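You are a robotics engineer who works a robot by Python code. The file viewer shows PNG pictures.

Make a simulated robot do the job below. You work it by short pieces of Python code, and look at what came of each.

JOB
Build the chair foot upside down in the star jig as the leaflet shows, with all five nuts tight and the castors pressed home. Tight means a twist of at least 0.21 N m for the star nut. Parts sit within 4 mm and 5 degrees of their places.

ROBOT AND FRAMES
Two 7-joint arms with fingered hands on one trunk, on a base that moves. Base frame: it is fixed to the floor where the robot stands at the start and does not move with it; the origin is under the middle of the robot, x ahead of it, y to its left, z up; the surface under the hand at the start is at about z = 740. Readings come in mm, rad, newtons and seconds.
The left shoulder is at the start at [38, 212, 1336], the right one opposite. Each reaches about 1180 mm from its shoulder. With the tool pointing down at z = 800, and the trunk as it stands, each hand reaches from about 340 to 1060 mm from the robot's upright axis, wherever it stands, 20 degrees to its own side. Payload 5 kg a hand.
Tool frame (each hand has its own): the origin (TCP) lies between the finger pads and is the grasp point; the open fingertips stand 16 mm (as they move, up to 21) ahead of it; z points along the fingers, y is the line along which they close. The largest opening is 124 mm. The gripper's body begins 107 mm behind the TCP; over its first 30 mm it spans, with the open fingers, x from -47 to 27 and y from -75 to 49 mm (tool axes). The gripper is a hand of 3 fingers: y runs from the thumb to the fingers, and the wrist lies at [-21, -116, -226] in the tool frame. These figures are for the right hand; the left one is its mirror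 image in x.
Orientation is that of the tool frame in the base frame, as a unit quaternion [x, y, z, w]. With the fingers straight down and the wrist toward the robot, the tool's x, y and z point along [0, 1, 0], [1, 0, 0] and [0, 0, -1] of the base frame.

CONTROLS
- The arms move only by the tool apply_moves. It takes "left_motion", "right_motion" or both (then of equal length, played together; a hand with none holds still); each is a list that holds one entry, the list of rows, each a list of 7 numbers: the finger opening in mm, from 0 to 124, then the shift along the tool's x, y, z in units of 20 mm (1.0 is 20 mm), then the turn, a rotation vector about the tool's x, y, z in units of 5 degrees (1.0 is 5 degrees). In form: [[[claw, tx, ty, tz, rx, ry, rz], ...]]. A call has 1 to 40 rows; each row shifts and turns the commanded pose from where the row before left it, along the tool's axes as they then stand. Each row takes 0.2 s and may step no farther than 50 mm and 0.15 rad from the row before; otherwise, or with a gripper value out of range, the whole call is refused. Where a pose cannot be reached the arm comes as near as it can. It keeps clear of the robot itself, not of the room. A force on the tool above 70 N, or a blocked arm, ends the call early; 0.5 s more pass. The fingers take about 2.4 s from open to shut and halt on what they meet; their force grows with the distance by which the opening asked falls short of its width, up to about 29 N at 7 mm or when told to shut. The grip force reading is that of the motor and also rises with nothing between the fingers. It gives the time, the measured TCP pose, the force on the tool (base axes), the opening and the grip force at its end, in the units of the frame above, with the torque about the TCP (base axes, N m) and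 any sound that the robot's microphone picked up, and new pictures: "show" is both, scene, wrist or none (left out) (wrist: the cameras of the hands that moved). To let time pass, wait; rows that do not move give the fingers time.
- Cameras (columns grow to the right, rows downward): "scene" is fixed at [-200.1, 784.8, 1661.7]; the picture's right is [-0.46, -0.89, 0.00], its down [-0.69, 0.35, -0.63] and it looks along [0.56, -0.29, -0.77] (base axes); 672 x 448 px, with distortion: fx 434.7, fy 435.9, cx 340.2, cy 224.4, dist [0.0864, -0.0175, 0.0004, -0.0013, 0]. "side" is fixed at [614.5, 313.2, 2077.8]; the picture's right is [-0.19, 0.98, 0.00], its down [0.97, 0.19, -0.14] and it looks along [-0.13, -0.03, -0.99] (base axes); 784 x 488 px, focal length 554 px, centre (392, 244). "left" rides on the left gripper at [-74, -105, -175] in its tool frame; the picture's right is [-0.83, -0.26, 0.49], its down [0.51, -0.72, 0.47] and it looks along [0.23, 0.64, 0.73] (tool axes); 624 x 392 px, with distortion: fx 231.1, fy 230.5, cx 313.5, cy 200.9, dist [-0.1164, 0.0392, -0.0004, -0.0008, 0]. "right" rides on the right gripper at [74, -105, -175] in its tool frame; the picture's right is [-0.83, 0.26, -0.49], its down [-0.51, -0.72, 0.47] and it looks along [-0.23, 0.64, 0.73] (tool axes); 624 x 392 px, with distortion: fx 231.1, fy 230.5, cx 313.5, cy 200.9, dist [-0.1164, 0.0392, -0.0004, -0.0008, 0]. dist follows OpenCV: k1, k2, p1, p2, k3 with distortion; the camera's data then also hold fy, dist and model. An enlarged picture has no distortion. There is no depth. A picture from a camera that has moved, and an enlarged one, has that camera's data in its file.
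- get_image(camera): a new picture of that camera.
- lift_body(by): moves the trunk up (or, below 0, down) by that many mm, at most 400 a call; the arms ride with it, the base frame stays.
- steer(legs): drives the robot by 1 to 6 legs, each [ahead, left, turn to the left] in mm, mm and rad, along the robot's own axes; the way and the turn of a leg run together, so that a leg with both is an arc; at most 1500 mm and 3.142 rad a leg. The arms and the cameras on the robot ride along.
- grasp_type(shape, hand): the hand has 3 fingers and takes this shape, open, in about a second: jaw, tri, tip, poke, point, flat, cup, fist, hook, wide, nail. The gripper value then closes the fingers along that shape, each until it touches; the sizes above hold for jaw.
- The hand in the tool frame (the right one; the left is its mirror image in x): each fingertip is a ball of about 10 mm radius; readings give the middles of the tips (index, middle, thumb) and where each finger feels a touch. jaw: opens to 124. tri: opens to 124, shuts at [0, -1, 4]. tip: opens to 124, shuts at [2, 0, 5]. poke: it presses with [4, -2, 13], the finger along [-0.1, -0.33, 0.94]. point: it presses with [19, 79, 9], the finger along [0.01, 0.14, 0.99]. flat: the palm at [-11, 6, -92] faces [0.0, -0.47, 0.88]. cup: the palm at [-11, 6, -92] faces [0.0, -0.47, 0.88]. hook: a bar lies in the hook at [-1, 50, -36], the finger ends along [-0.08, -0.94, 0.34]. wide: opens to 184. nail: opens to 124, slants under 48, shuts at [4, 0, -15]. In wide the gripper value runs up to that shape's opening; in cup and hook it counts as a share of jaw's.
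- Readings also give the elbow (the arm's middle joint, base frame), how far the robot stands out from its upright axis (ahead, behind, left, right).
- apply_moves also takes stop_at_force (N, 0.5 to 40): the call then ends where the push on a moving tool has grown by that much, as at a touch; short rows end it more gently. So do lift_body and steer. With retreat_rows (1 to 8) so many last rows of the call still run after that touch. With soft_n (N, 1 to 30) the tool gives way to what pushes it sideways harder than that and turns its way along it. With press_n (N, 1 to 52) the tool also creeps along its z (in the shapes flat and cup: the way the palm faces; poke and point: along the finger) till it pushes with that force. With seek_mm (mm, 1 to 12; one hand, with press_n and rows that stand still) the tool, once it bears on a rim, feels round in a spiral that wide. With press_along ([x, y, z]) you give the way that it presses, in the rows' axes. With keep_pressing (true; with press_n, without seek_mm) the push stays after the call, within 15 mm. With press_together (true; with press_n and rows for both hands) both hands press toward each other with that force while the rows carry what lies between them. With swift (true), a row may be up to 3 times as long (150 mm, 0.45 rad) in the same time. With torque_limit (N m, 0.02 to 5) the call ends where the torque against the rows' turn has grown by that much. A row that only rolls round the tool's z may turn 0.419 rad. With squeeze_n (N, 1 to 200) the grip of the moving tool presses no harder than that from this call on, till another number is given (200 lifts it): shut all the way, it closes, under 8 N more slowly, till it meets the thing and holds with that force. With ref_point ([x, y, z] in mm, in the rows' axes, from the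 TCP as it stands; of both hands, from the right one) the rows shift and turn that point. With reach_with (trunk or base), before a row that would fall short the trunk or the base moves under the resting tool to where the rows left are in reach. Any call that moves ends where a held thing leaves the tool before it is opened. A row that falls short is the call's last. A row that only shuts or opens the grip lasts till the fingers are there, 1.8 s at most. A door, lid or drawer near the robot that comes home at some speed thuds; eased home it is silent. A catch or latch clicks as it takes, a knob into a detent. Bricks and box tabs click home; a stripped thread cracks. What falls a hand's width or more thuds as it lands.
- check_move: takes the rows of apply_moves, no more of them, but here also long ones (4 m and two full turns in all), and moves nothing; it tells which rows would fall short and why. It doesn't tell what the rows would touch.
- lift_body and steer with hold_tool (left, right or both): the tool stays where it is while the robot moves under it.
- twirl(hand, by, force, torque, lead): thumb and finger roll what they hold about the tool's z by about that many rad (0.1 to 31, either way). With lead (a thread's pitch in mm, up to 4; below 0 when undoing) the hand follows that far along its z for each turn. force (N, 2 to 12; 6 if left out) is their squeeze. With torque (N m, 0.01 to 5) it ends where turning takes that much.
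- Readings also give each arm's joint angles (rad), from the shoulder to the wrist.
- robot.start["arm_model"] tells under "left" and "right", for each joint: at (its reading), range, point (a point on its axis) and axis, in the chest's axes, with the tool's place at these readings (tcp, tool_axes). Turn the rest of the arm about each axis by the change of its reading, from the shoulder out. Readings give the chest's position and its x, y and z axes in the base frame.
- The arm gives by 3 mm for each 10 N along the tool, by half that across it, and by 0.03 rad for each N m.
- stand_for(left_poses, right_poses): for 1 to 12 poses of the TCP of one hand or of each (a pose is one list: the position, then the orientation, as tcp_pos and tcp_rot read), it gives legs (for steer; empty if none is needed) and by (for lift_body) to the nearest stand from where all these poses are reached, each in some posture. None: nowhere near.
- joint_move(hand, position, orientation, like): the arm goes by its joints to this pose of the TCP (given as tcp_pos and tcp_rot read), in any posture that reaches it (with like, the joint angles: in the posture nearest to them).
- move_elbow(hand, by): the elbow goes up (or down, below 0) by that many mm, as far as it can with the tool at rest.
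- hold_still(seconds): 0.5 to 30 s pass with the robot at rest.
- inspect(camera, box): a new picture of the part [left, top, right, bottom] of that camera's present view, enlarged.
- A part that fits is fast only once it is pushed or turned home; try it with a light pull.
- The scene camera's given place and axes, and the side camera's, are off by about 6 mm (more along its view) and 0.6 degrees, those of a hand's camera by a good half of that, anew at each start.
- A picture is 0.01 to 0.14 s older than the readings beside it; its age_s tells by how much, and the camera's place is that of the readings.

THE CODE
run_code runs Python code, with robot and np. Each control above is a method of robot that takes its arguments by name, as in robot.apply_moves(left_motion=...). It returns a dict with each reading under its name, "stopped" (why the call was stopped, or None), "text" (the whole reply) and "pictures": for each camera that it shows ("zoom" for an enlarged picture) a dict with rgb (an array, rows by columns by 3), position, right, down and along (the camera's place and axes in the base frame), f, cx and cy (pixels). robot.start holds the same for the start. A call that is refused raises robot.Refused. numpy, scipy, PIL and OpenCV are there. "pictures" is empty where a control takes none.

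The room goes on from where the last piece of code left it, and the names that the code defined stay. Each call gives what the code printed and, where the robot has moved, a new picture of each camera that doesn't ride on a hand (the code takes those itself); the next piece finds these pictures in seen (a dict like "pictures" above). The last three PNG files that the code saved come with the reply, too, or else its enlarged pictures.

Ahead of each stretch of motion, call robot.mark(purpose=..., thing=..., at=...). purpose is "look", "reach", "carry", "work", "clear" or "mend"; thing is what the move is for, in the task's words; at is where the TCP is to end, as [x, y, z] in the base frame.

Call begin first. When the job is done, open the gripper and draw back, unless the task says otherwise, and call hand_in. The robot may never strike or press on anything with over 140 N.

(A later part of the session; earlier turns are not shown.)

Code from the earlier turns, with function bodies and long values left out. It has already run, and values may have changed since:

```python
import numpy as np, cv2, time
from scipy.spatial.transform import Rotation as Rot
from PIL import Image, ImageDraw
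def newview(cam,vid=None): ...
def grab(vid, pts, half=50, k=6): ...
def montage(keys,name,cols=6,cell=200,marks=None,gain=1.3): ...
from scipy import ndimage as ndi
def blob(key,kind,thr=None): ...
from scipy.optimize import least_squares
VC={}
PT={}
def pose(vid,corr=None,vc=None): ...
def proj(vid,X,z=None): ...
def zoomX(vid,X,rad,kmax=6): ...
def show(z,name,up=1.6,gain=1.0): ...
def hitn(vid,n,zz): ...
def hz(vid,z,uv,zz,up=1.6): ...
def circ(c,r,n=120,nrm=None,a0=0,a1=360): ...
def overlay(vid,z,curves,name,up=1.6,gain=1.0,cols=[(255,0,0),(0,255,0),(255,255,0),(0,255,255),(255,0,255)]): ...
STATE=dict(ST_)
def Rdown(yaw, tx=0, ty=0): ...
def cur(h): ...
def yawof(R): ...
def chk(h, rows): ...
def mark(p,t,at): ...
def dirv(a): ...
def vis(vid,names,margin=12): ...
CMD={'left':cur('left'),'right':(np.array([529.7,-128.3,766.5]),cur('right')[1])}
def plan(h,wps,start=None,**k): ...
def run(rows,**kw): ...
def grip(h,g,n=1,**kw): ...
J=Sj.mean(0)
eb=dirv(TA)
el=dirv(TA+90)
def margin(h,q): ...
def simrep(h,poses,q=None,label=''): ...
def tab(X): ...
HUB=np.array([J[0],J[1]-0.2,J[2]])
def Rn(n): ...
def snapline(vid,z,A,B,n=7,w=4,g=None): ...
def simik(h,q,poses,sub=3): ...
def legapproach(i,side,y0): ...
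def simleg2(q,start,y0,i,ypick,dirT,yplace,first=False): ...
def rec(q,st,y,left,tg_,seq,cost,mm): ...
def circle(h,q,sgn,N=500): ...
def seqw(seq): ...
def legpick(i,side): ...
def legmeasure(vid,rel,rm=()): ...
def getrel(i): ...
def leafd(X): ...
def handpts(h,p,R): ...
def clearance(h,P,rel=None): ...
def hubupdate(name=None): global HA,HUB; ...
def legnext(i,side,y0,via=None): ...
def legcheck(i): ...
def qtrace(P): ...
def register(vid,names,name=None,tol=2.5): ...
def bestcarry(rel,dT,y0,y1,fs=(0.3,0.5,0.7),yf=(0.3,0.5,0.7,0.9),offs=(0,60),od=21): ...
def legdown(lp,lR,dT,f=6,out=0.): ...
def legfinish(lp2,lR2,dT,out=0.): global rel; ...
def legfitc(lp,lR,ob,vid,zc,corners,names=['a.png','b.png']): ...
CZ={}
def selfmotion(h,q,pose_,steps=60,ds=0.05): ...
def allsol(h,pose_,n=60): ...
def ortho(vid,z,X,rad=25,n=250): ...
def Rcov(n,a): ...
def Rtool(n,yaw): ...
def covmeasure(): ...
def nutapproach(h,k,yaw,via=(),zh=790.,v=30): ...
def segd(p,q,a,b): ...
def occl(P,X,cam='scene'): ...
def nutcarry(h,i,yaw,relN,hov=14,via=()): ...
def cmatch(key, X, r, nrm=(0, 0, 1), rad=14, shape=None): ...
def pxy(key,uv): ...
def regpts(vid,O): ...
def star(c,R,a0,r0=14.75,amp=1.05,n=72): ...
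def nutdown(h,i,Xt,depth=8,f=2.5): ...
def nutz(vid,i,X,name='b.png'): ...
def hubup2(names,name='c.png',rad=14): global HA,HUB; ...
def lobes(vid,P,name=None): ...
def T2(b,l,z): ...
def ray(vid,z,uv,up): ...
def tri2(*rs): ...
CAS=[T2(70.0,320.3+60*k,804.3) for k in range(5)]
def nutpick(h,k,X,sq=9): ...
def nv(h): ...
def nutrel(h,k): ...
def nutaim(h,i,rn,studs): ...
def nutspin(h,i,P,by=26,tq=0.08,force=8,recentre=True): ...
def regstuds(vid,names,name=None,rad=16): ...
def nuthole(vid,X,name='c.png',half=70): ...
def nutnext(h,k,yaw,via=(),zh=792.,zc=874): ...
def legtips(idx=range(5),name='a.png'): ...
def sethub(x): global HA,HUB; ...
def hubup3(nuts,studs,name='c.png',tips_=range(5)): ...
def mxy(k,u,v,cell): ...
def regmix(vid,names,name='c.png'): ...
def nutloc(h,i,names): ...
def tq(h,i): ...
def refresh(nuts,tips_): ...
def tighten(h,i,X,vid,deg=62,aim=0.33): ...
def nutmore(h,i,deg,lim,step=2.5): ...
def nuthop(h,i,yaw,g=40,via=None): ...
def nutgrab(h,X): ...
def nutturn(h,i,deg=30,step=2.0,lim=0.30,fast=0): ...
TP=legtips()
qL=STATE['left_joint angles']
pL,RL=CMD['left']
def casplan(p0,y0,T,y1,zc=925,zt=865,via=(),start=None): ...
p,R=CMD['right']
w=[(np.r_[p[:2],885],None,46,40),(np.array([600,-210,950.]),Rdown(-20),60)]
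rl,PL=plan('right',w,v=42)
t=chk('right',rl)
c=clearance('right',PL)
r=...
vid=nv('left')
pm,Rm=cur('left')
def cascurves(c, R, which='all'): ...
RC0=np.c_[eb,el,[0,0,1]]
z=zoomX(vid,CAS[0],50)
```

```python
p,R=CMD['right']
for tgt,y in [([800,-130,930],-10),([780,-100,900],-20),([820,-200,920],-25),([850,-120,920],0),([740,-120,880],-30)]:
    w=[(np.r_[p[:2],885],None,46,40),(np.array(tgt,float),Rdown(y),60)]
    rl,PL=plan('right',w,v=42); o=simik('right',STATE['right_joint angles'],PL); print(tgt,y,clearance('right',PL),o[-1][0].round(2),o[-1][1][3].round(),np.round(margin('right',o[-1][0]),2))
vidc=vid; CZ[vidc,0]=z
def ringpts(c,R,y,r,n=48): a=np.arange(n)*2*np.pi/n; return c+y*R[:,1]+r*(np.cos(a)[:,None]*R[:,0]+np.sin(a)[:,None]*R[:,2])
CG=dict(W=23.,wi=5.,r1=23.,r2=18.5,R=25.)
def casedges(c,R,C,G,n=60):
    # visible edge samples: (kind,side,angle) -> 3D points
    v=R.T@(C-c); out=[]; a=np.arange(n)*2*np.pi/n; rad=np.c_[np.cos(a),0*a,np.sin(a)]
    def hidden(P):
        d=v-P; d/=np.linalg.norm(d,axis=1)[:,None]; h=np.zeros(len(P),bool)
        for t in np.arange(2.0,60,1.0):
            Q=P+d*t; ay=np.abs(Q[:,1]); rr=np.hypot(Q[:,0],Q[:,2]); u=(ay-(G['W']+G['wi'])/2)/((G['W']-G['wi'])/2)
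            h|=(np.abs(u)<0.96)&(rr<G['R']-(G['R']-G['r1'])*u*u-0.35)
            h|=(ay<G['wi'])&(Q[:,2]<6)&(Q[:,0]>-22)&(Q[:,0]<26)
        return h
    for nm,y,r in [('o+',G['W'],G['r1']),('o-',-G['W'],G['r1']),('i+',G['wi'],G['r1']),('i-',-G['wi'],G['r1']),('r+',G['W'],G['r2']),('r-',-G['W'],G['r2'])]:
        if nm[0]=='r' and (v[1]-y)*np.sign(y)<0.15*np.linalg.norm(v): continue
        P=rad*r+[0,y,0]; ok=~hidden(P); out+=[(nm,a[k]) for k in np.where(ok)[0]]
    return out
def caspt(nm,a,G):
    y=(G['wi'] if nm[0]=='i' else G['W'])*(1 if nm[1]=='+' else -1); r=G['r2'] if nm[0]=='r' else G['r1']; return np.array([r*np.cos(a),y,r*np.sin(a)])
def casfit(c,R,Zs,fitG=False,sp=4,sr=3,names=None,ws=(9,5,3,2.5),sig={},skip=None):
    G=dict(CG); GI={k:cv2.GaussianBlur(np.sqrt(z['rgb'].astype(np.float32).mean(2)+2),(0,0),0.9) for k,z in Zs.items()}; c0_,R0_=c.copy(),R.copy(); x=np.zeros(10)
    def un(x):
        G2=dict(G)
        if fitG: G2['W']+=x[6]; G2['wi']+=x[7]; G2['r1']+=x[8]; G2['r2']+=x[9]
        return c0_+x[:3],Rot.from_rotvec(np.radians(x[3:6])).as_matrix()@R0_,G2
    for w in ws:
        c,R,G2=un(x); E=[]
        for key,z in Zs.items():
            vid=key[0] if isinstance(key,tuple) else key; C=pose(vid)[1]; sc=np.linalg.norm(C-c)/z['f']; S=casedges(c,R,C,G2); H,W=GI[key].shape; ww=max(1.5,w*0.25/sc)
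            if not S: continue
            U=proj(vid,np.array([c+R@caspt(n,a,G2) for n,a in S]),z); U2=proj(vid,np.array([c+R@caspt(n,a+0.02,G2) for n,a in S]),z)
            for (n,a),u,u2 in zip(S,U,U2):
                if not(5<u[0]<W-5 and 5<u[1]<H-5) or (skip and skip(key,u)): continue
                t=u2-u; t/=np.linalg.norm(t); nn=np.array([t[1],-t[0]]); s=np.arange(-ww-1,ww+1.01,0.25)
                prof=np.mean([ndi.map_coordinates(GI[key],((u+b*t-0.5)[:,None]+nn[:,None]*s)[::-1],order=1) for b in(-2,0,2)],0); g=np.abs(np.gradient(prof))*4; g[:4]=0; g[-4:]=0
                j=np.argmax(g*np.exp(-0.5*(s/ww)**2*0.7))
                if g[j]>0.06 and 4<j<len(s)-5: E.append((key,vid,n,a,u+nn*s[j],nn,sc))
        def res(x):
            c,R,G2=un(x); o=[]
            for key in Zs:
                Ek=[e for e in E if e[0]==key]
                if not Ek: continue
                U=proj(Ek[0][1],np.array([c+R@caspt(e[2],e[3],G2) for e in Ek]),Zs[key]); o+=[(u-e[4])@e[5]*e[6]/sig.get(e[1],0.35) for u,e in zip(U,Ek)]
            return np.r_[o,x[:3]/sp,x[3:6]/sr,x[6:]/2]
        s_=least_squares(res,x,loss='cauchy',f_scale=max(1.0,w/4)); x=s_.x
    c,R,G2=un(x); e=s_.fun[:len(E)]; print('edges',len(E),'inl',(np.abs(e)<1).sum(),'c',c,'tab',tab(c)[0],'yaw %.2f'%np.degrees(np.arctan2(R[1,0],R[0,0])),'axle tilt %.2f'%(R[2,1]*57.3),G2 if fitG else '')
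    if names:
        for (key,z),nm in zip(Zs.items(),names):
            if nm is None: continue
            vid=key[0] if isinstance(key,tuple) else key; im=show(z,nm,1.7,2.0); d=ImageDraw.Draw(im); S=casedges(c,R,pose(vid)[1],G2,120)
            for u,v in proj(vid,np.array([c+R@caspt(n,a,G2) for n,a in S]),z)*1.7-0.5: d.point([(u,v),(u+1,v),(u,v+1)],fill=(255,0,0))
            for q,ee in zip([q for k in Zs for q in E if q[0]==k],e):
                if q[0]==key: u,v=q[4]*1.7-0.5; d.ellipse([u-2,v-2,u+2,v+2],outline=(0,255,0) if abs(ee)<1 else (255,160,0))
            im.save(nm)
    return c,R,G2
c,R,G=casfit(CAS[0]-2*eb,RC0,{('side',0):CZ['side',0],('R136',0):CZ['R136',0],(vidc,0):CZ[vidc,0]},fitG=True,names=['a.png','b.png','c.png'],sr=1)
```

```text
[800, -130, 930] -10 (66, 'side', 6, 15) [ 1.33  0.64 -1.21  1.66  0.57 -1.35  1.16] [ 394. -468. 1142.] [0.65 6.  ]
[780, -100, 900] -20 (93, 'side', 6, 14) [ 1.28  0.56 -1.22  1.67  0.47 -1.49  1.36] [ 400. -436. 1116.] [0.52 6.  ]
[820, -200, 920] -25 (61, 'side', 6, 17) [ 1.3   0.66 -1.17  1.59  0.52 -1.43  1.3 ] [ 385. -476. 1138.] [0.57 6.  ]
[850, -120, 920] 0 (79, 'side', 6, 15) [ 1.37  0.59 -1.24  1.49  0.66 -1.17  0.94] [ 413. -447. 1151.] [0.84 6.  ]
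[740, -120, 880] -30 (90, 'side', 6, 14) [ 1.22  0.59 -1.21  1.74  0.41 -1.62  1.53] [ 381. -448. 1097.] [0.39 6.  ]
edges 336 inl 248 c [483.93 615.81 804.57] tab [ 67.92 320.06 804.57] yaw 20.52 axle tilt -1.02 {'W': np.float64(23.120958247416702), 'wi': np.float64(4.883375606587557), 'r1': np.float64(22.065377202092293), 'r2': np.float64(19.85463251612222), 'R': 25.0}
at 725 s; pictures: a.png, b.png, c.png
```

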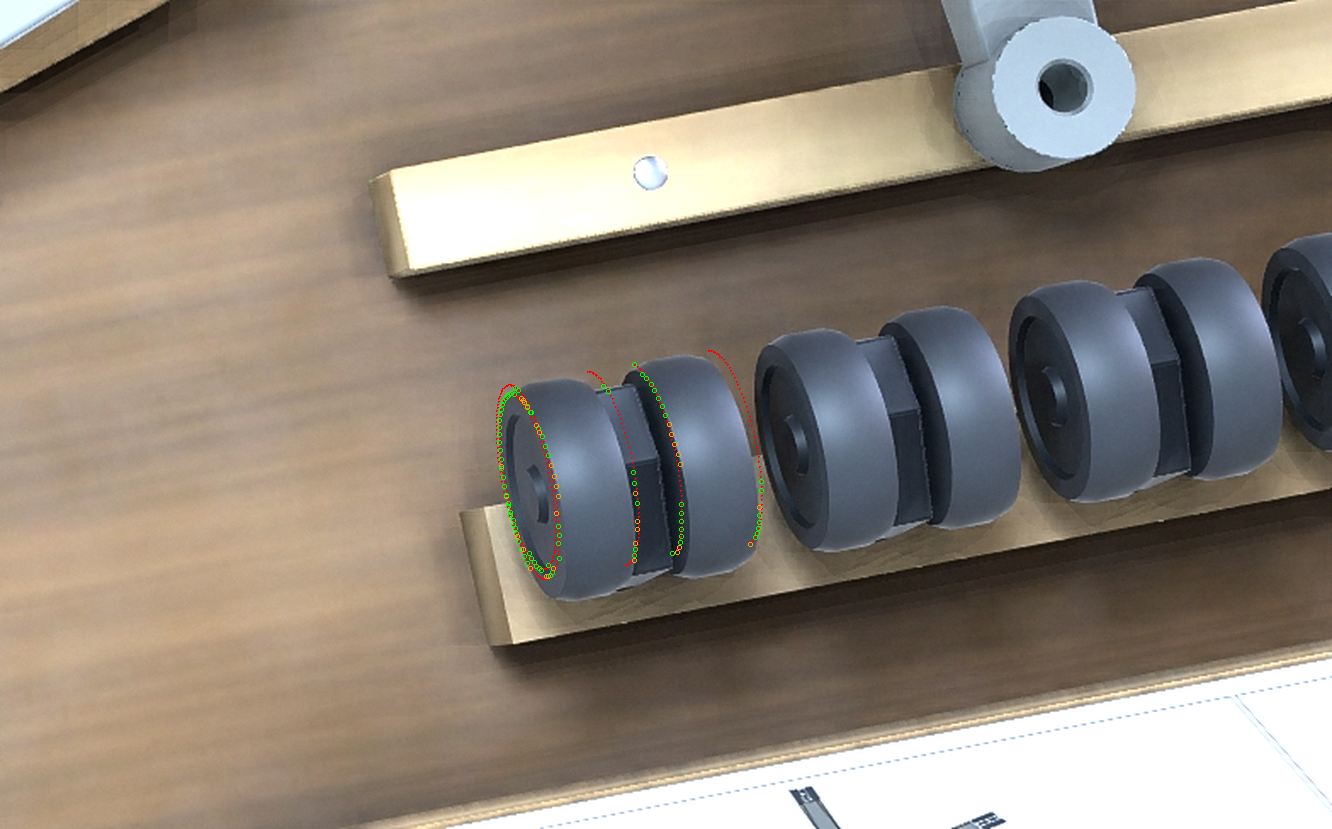

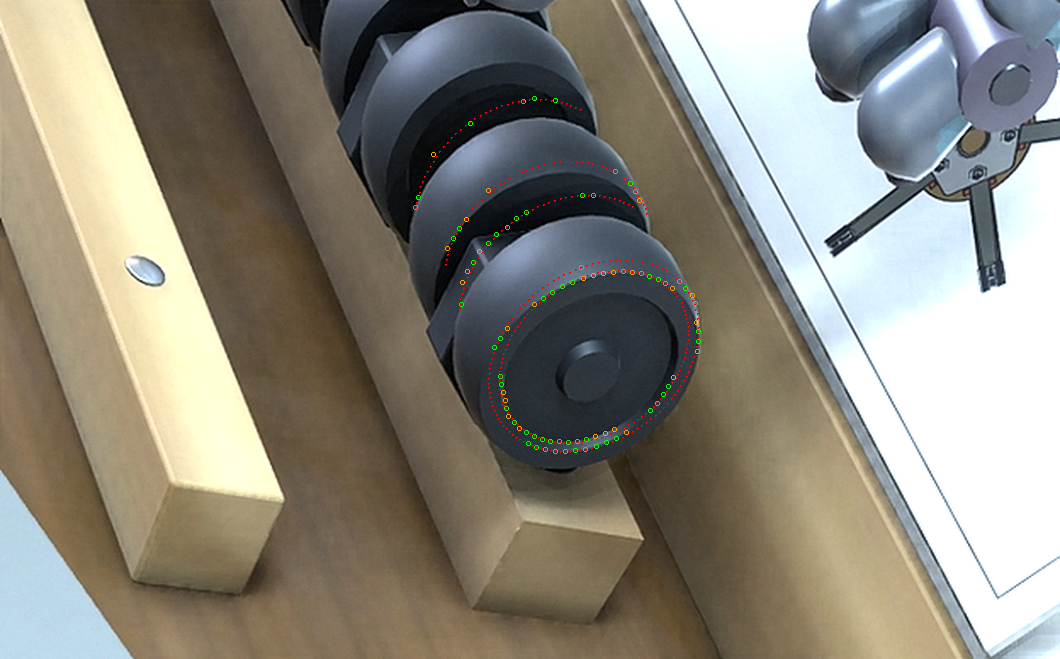

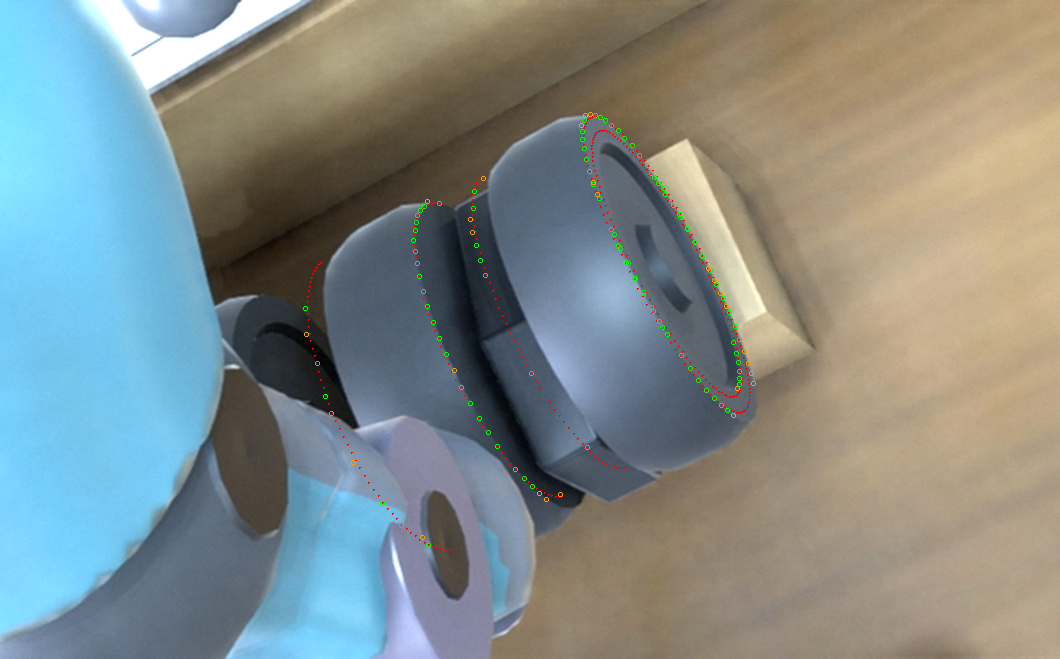

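```python
p,R=CMD['right']; mark('clear','star nut',[790,-110,905])
w=[(np.r_[p[:2],885],None,46,40),(np.array([790,-110,905.]),Rdown(-15),60)]
rl,PL=plan('right',w,v=42); t=chk('right',rl); c=clearance('right',PL); print(t,c)
if 'every' in t and c[0]>40: r=run({'right':rl})
Zs={('side',0):CZ['side',0],('R136',0):CZ['R136',0],(vidc,0):CZ[vidc,0]}
CG.update(W=21.8,wi=6.3,r1=22.5,r2=18.0)
for b in (68,70):
  for l in (318.5,320):
    for zz in (802,804):
        c,R,G=casfit(T2(b,l,zz),RC0,Zs,fitG=True,sr=0.7,sp=3,ws=(5,4,2.5,2.5))
```

```text
every row is in reach (83, 'side', 6, 15)
right t 728.8 p [ 784.9 -116.3  905.6] yaw -15.53 z [ 0.07 -0.09] F [-0.3, -0.7, 0.2] T [-0.01, 0.02, 0.0] gap 58.7 grip 0.1 q [ 1.41  0.62 -1.38  1.67  0.57 -1.37  1.37] el [409.3, -463.0, 1163.6]
  | right joints allow a turn about the tool's z of: [1.92, -3.84]
edges 470 inl 417 c [485.1  615.85 800.74] tab [ 69.03 319.66 800.74] yaw 21.31 axle tilt -0.59 {'W': np.float64(22.02752085155687), 'wi': np.float64(6.126451828453387), 'r1': np.float64(23.238532868462496), 'r2': np.float64(18.767132793995447), 'R': 25.0}
edges 474 inl 419 c [485.12 615.89 800.74] tab [ 69.06 319.69 800.74] yaw 21.29 axle tilt -0.61 {'W': np.float64(22.050731386619404), 'wi': np.float64(6.132948567823949), 'r1': np.float64(23.22537881461058), 'r2': np.float64(18.739660818646634), 'R': 25.0}
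edges 454 inl 372 c [484.68 616.49 800.92] tab [ 68.87 320.42 800.92] yaw 22.62 axle tilt 0.30 {'W': np.float64(21.431195530481062), 'wi': np.float64(6.023677502469839), 'r1': np.float64(22.87099825454909), 'r2': np.float64(17.995450236233186), 'R': 25.0}
edges 380 inl 311 c [484.67 616.83 802.07] tab [ 68.98 320.74 802.07] yaw 23.01 axle tilt 1.16 {'W': np.float64(21.861584869166315), 'wi': np.float64(6.110050570689032), 'r1': np.float64(22.863025300052023), 'r2': np.float64(18.673786276196623), 'R': 25.0}
edges 466 inl 396 c [485.16 615.81 800.91] tab [ 69.07 319.61 800.91] yaw 21.25 axle tilt -0.76 {'W': np.float64(22.145080330461923), 'wi': np.float64(6.11621291405603), 'r1': np.float64(23.064149004948113), 'r2': np.float64(18.630514041139048), 'R': 25.0}
edges 434 inl 369 c [485.82 616.35 801.72] tab [ 69.88 319.87 801.72] yaw 20.00 axle tilt -0.33 {'W': np.float64(22.04994651185092), 'wi': np.float64(6.166098382535507), 'r1': np.float64(22.317140379047277), 'r2': np.float64(17.862170312196376), 'R': 25.0}
edges 473 inl 391 c [485.71 617.11 800.08] tab [ 70.05 320.62 800.08] yaw 21.44 axle tilt -0.49 {'W': np.float64(21.993170181401076), 'wi': np.float64(6.150250446813423), 'r1': np.float64(23.391337665042172), 'r2': np.float64(18.826416046459098), 'R': 25.0}
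edges 404 inl 304 c [485.8  617.14 801.09] tab [ 70.15 320.61 801.09] yaw 21.92 axle tilt 0.42 {'W': np.float64(21.849230688770742), 'wi': np.float64(6.14733056128012), 'r1': np.float64(23.352604309088925), 'r2': np.float64(18.59749609853846), 'R': 25.0}
at 729 s; pictures: scene, side
```

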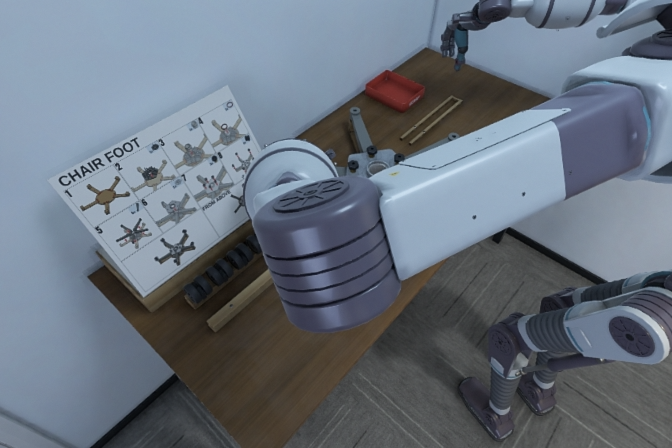

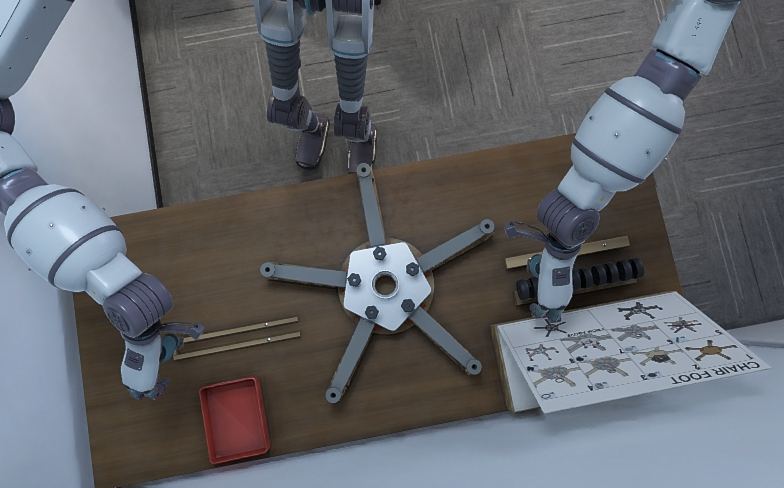

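```python
CG.update(W=22.0,wi=6.1,r1=23.2,r2=18.7); CASR={}
for k in range(5):
    Zk={(v,k):CZ[v,k] for v in ('side','scene') if not (v=='scene' and k==0)}
    if k==0: Zk=Zs
    c,R,_=casfit(T2(69.05,319.8+60*k,800.8),RC0,Zk,sr=0.7,sp=1.5,ws=(4,3,2.5),names=['a.png','b.png'] if k==3 else None); CAS[k]=c; CASR[k]=R
def caspick(k,h='left'):
    pm,Rm=cur(h); X=CAS[k]; d=Rm@(Rm.T@(X-pm)-np.array([0,0.8,4.8])); t=CMD[h][0]+d*[0.85,0.85,1]; mark('reach','castor',pm+d)
    rows,PL=plan(h,[(t-d*[0,0,0.6],None,None,8),(t,None,None)],v=14,acc=0.4)
    for q in rows: q[0]=63.
    r=run({h:rows},stop_at_force=6)
    if r['stopped']: return None
    r=grip(h,0,4,squeeze_n=28)
    if r[h+'_grip_force']<15: r=grip(h,0,2)
    pm,Rm=cur(h); print(STATE[h+'_fingertips'],'castor in tool',Rm.T@(X-pm)); return r
r=caspick(0)
vid=nv('left'); z=zoomX(vid,CAS[0],50); c,R,_=casfit(CAS[0],CASR[0],{vid:z},names=['c.png'])
```

```text
edges 475 inl 415 c [485.12 615.86 800.76] tab [ 69.05 319.67 800.76] yaw 21.32 axle tilt -0.61 
edges 306 inl 256 c [464.52 672.17 801.14] tab [ 70.4  379.62 801.14] yaw 20.88 axle tilt -2.31 
edges 405 inl 390 c [442.65 728.83 800.85] tab [ 70.69 440.35 800.85] yaw 21.29 axle tilt -0.50 
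edges 323 inl 283 c [420.7  784.38 800.9 ] tab [ 70.49 500.07 800.9 ] yaw 21.44 axle tilt -1.22 
edges 315 inl 287 c [398.98 840.44 800.68] tab [ 70.71 560.19 800.68] yaw 21.46 axle tilt -1.21 
left t 731.7 p [484.9 615.7 805.3] yaw 21.03 z [-0.25  0.04] F [0.5, 0.7, -0.5] T [-0.03, 0.01, 0.0] gap 62.7 grip 0.0 q [ 1.45  1.61 -1.9   1.91  0.42 -0.57  1.44] el [45.2, 690.5, 1319.5]
  | left joints allow a turn about the tool's z of: [0.349, -2.094]
left t 733.6 p [486.1 616.1 805.4] yaw 21.03 z [-0.09  0.06] F [3.5, 1.6, -0.2] T [-0.01, -0.02, -0.02] gap 39.3 grip 28.4 q [ 1.45  1.61 -1.9   1.91  0.42 -0.57  1.44] el [49.4, 691.0, 1315.6]
  | left_mean force: [2.1, 0.66, 0.18] | left_touch: [[-12.2, 23.8, 5.1], [13.1, 23.0, 4.2], [0.3, -22.4, 1.8]] | right_mean force: [-0.07, -0.1, -0.05] | left joints allow a turn about the tool's z of: [0.349, -2.094]
[[-11.7, 29.4, 5.1], [12.5, 29.5, 4.6], [0.7, -28.7, 2.7]] castor in tool [ 0.12 -1.    4.64]
edges 161 inl 151 c [485.04 614.77 800.12] tab [ 68.58 318.68 800.12] yaw 21.80 axle tilt -0.04
at 734 s; pictures: scene, side, a.png, b.png, c.png
```

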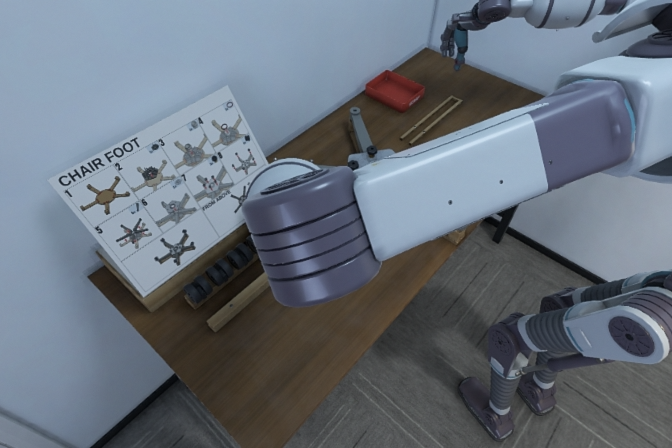

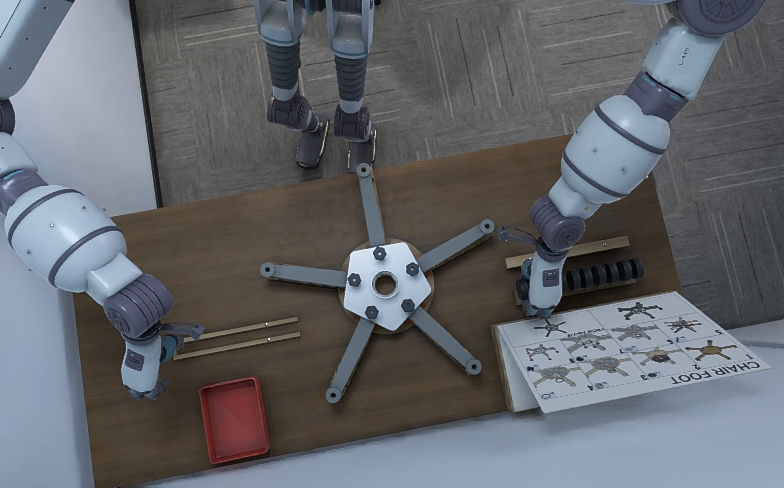

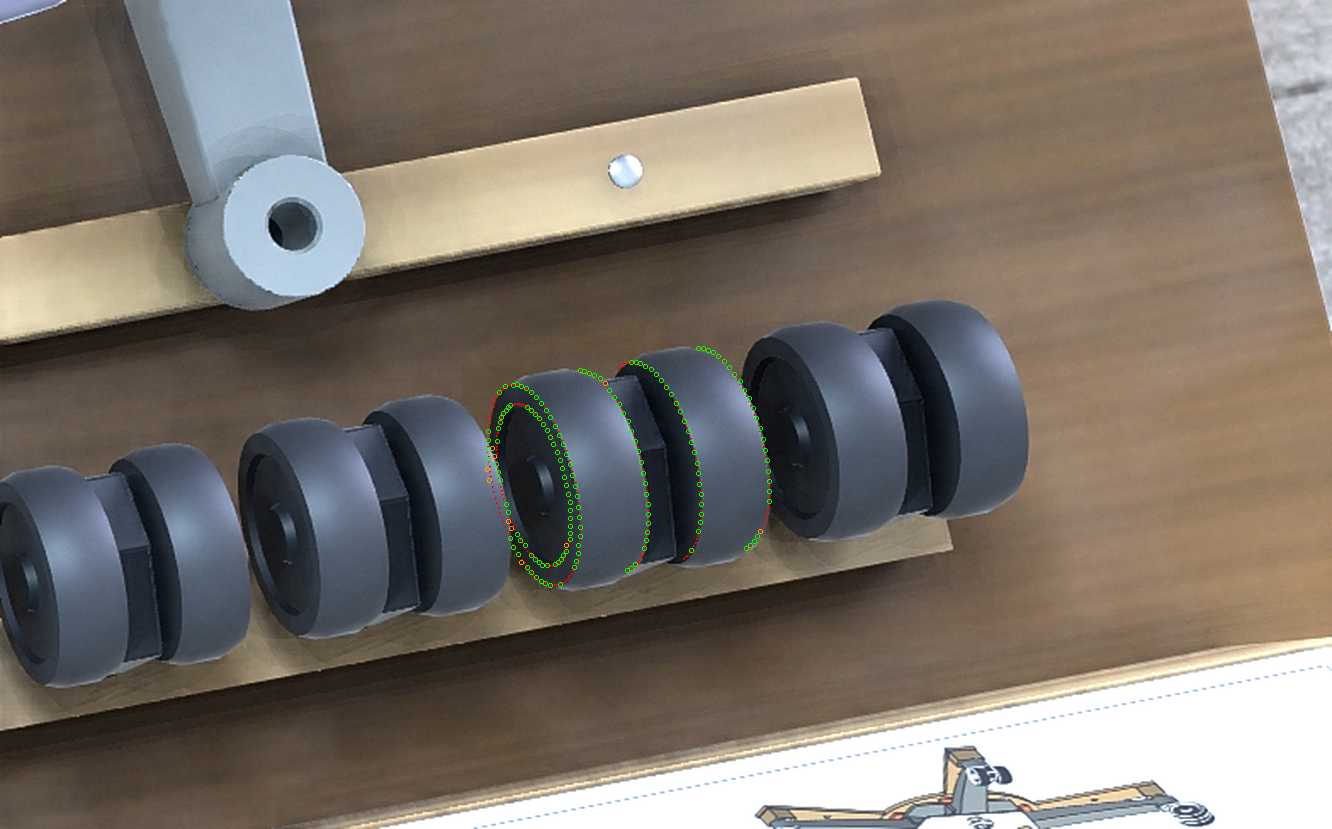

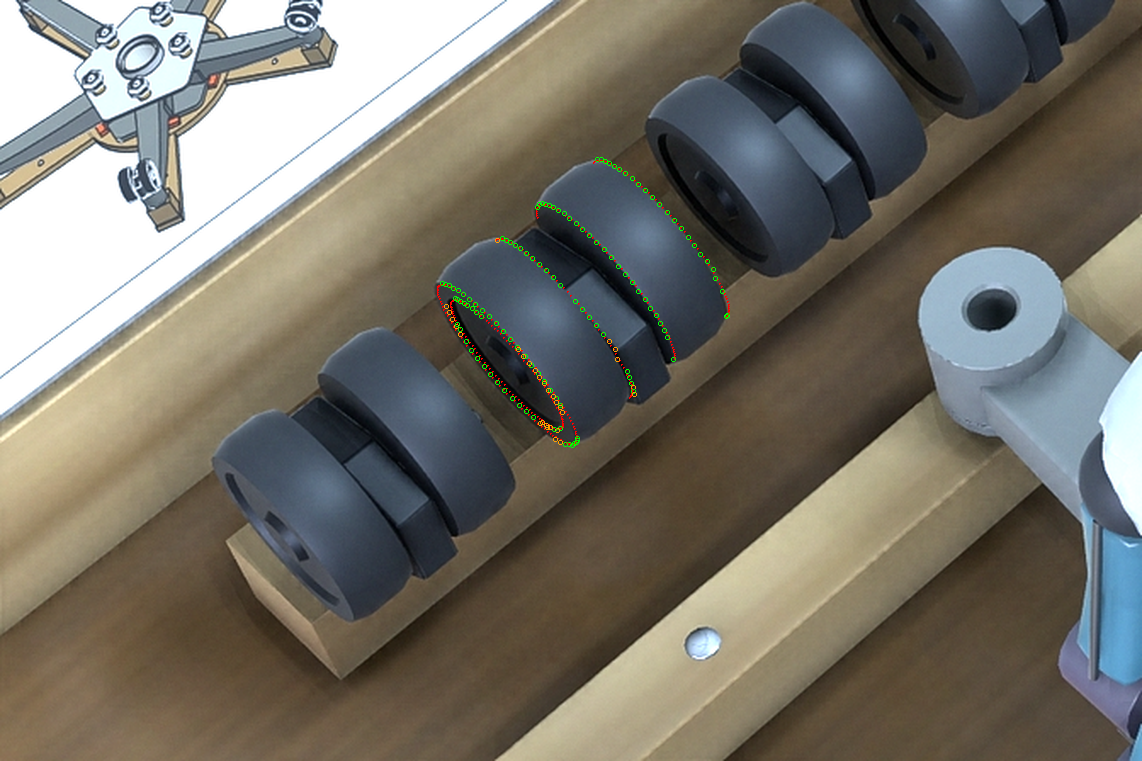

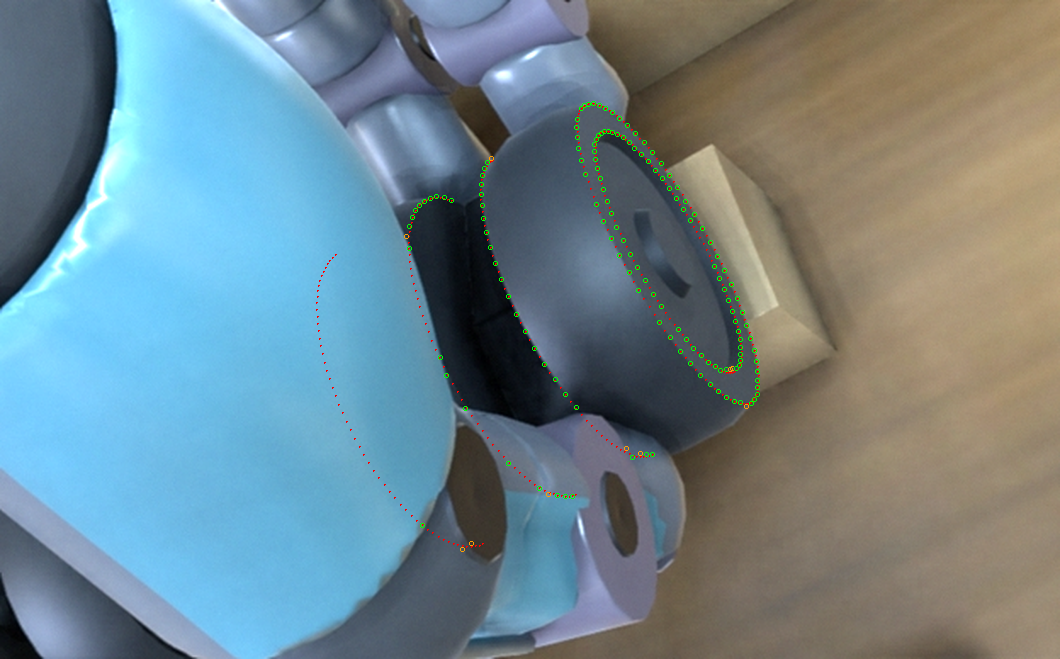

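```python
newview('side'); TP=legtips()
pm,Rm=cur('left'); relA=Rm.T@((c+CAS[0])/2-pm); relS=Rm.T@(T2(87.6,319.8,745.)-pm); print(relA,relS)
def cascarry(i,y0,y1,relS,via=(),zc=897,zt=888,lift=None):
    p,R=CMD['left']; Rt=Rdown(y1); tp=np.r_[TP[i][:2],zt]-(Rt@relS)*[1,1,0]; a=np.r_[p[:2],zc]; b=np.r_[tp[:2],zc]; n=int(abs(y1-y0)//70+1)
    F=np.array(STATE['left_wrist_force'])*[0.2,0.2,0]
    w=[(p+F+[0,0,12],None,None,8),(a+F,None,None,50)]+(list(via) if via else [(a+(b-a)*k/n,Rdown(y0+(y1-y0)*k/n),None,60) for k in range(1,n)])+[(b,Rt,None,8),(tp,Rt,None)]
    rl,PL=plan('left',w,v=36,acc=0.25); t=chk('left',rl); c=clearance('left',PL); print(t,c,len(rl)); simrep('left',PL); return rl,PL,tp,('every' in t),c
rl,PL,tp,ok,cl=cascarry(3,21.2,-50.6,relS)
for q in PL: print(q[0].round(),round(yawof(q[1])),end='; ')
if ok and cl[0]>-3:
    mark('carry','castor',tp); r=run({'left':rl}); print(STATE['left_fingertips'])
    vid=nv('left'); pm,Rm=cur('left'); Rc=Rm@np.array([[0,1,0],[1,0,0],[0,0,-1.]]).T
    z=zoomX(vid,pm+Rm@relA-[0,0,25],55); c,R,_=casfit(pm+Rm@relA,Rc,{vid:z},names=['c.png']); print('in tool',Rm.T@(c-pm))
    show(zoomX('side',T2(80,330,766),45),'b.png',1.6,1.8)
```

```text
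[-0.38 -1.23  4.96] [ 0.27 17.62 60.38]
every row is in reach (-3, 'leaflet', 0, 0) 15
 side wall: elbow 1350 wrist 1139; back wall wrist 408; elbow zmin 1322; joint margin 0.42 (j4); err 0.0 end q [ 1.31  1.86 -1.7   2.09  2.13 -0.5  -1.2 ] elbow [ -49.  682. 1383.]
[484. 616. 814.] 21; [484. 616. 831.] 21; [484. 616. 857.] 21; [476. 609. 887.] 17; [463. 599. 895.] 10; [449. 588. 897.] 2; [436. 578. 897.] -5; [423. 567. 897.] -12; [410. 557. 897.] -19; [397. 546. 897.] -26; [384. 536. 897.] -33; [371. 525. 897.] -41; [361. 517. 897.] -46; [354. 512. 895.] -50; [352. 511. 888.] -51;
at 734 s; pictures: scene, side, a.png
```

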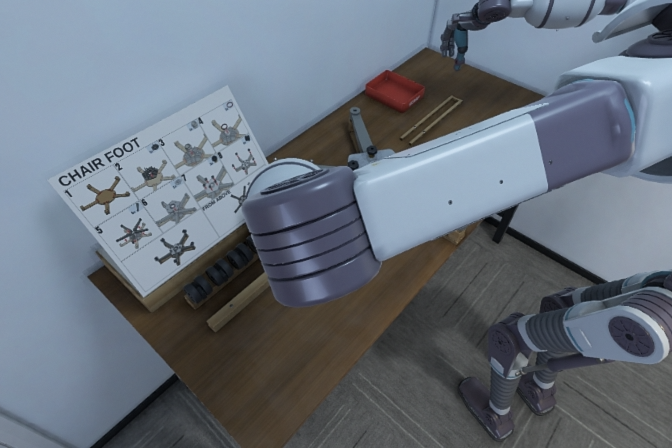

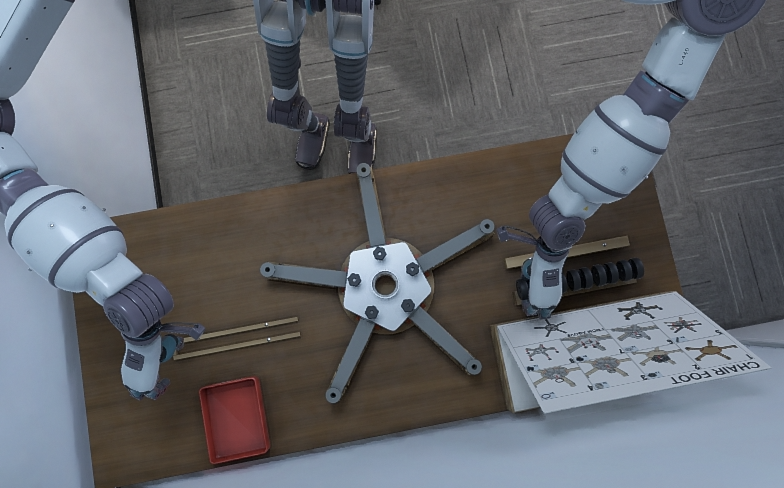

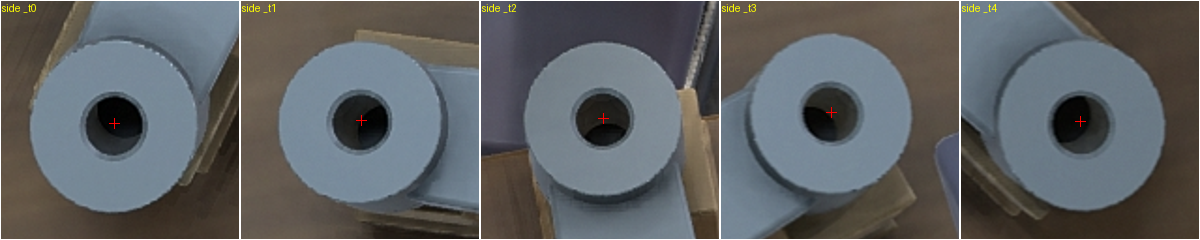

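```python
mark('carry','castor',tp); r=run({'left':rl}); print(STATE['left_fingertips'])
RCT=np.array([[0,1,0],[1,0,0],[0,0,-1.]])
vid=nv('left'); pm,Rm=cur('left'); Rc=Rm@RCT
z=zoomX(vid,pm+Rm@relA-[0,0,25],55); c,R,_=casfit(pm+Rm@relA,Rc,{vid:z},names=['c.png']); print('in tool',Rm.T@(c-pm))
ZP=zoomX('side',T2(80,330,766),45); show(ZP,'b.png',1.6,1.8)
show(zoomX(vid,pm+Rm@relA-[0,0,25],200),'a.png',1.9,1.3)
```

```text
left t 737.1 p [352.2 511.2 889.6] yaw -51.21 z [-0.37  0.36] F [-0.4, -0.7, -1.6] T [-0.02, 0.0, -0.02] gap 38.3 grip 27.6 q [ 1.39  1.86 -1.75  2.09  2.08 -0.54 -1.17] el [-56.8, 679.5, 1370.7]
  | left_touch: [[-11.1, 23.0, 5.2], [12.7, 23.0, 4.7], [0.0, -23.9, 1.7]] | left joints allow a turn about the tool's z of: [2.793, -0.349]
[[-11.7, 27.8, 5.4], [11.7, 29.2, 5.2], [-0.1, -30.6, 3.3]]
edges 136 inl 111 c [352.24 513.58 882.85] tab [-91.97 272.87 882.85] yaw -51.31 axle tilt -0.79 
in tool [ 1.53 -1.77  6.77]
at 737 s; pictures: scene, side, c.png, b.png, a.png
```

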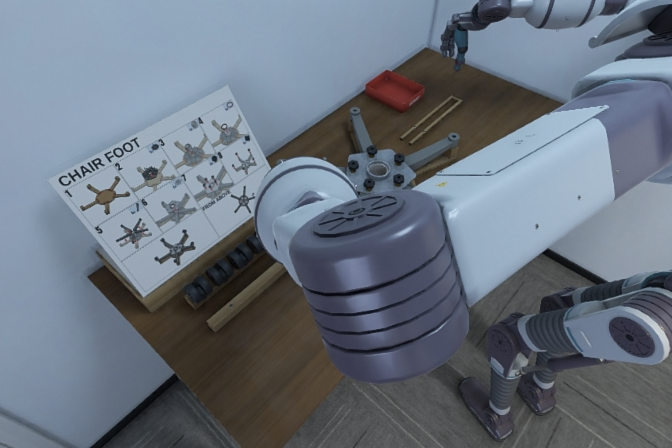

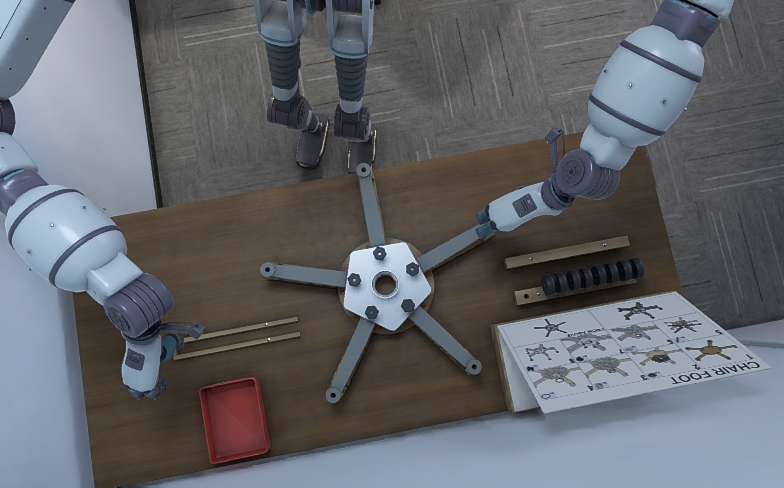

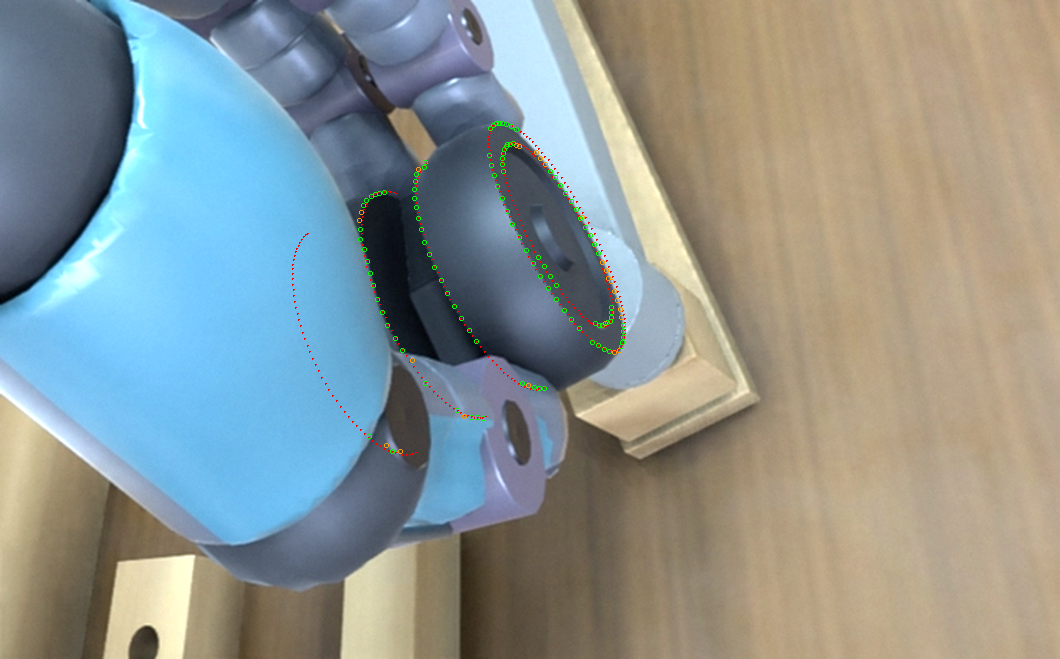

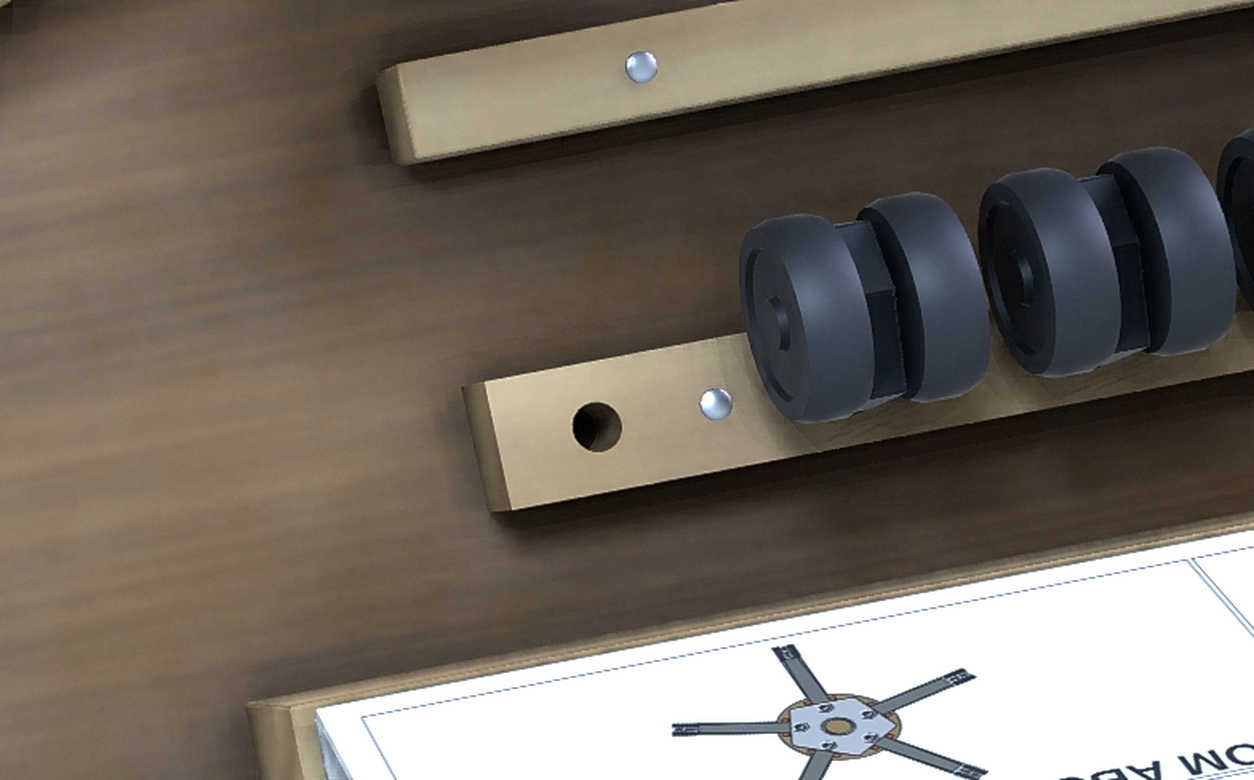

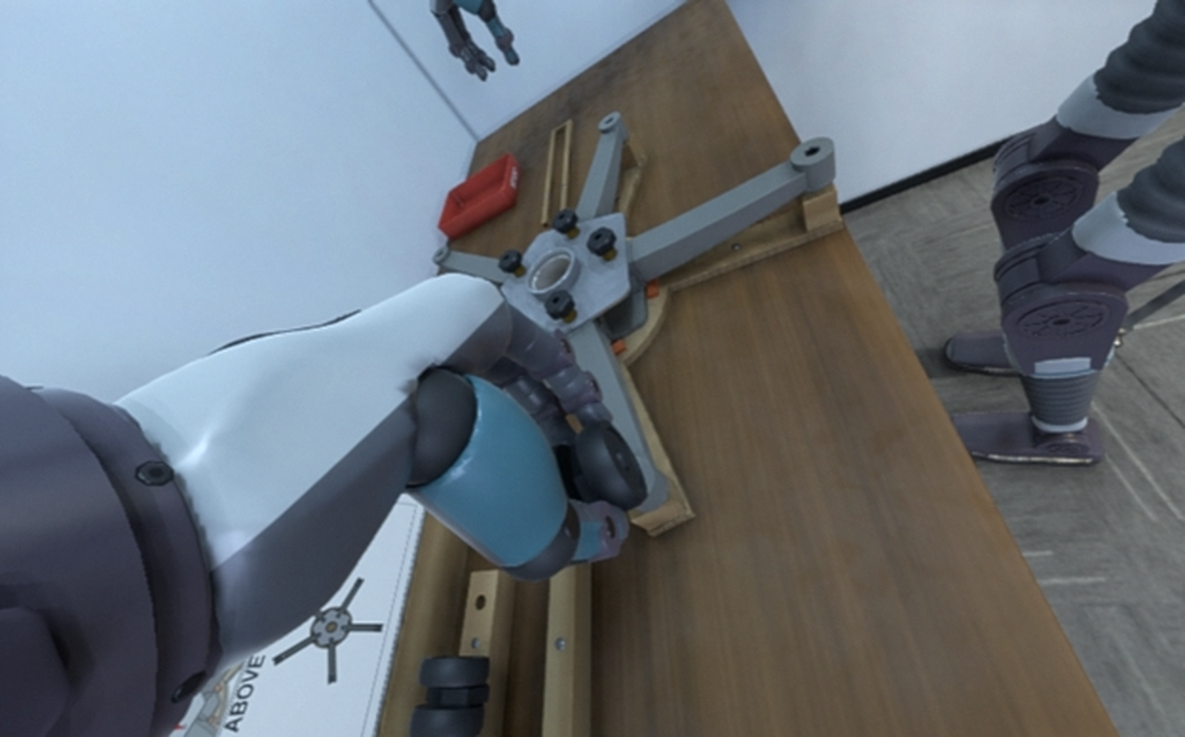

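```python
PT['_q']=hz('side',ZP,(597,427),766,1.6); k=grab('side',vis('side',['_q']),half=40)[0]
for rr in (5.8,6.0,6.2): uv,s=cmatch(k,PT['_q'],rr,rad=4); print(rr,round(s,2),tab(hitn('side',pxy(k,uv),766.)))
PT['Q0']=hitn('side',pxy(k,cmatch(k,PT['_q'],6.0,rad=4)[0]),766.); PT.pop('_q')
def legtips(idx=range(5),name='a.png'):
    out={}; KK=[]; MK={}
    for i in idx:
        X=np.r_[(HUB+270*dirv(HA-72-72*i))[:2],817.2]; PT['_t%d'%i]=X; k=grab('side',vis('side',['_t%d'%i]),half=64)[0]; PT.pop('_t%d'%i); KK.append(k)
        uv,s=cmatch(k,X,16.3,rad=16); X0=hitn('side',pxy(k,uv),817.2)
        uv,s2=max([cmatch(k,X0,r_,rad=2) for r_ in (15.8,16.0,16.2,16.4,16.6)],key=lambda s:s[1]); MK[k]=uv; out[i]=hitn('side',pxy(k,uv),817.2)
    montage(KK,name,cols=5,cell=240,marks=MK,gain=1.3); return out
T_old=dict(TP); TPn=legtips([0,1,2,4]); print({i:(TPn[i]-T_old[i]).round(2) for i in TPn})
for i in range(5): PT['T%d'%i]=TP[i]
def regmix(vid,names,name='c.png'):
    VC.pop(vid,None); K=grab(vid,vis(vid,names),half=70); M={}
    for k in K:
        n=k[1]; X=PT[n]
        if n[0]=='v': M[k]=cmatch(k,X,2.85,rad=16)[0]
        elif n[0]=='T': M[k]=cmatch(k,X,6.4,rad=16)[0]
        elif n[0]=='Q': M[k]=cmatch(k,X,6.0,rad=16)[0]
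        elif n[0]=='w': M[k]=cmatch(k,X,4.3,rad=16)[0]
        else:
            uv=blob(k,'screw')
            if uv is not None: M[k]=uv
    montage(K,name,cols=7,cell=180,marks=M,gain=1.6); regpts(vid,[(PT[k[1]],pxy(k,M[k])) for k in M])
regmix(vid,['T1','T2','Q0','k1','s0'])
c,R,_=casfit(pm+Rm@relA,Rc,{vid:z},sp=np.array([3,3,0.3])); print('in tool',Rm.T@(c-pm))
z2=zoomX(vid,TP[3],30); overlay(vid,z2,[circ(TP[3],16.3),circ(TP[3],6.4),circ(TP[3]-[0,0,30],16.3)]+cascurves(c,R)[:1],'b.png',1.8,1.6)
```

```text
5.8 10.95 [[ 87.36 320.17 766.  ]]
6.0 10.95 [[ 87.22 319.99 766.  ]]
6.2 10.95 [[ 87.01 319.94 766.  ]]
{0: array([ 0.56, -0.07,  0.  ]), 1: array([ 0.35, -0.31,  0.  ]), 2: array([-0.12, -0.42,  0.  ]), 4: array([0.41, 0.26, 0.  ])}
registered L161 5 [ 2.4  -2.15  1.86  0.1  -0.05  0.16] res 3.8
edges 142 inl 130 c [352.31 513.83 884.31] tab [-91.82 273.07 884.31] yaw -50.57 axle tilt 0.36 
in tool [ 1.74 -1.93  5.31]
at 737 s; pictures: a.png, c.png, b.png
```

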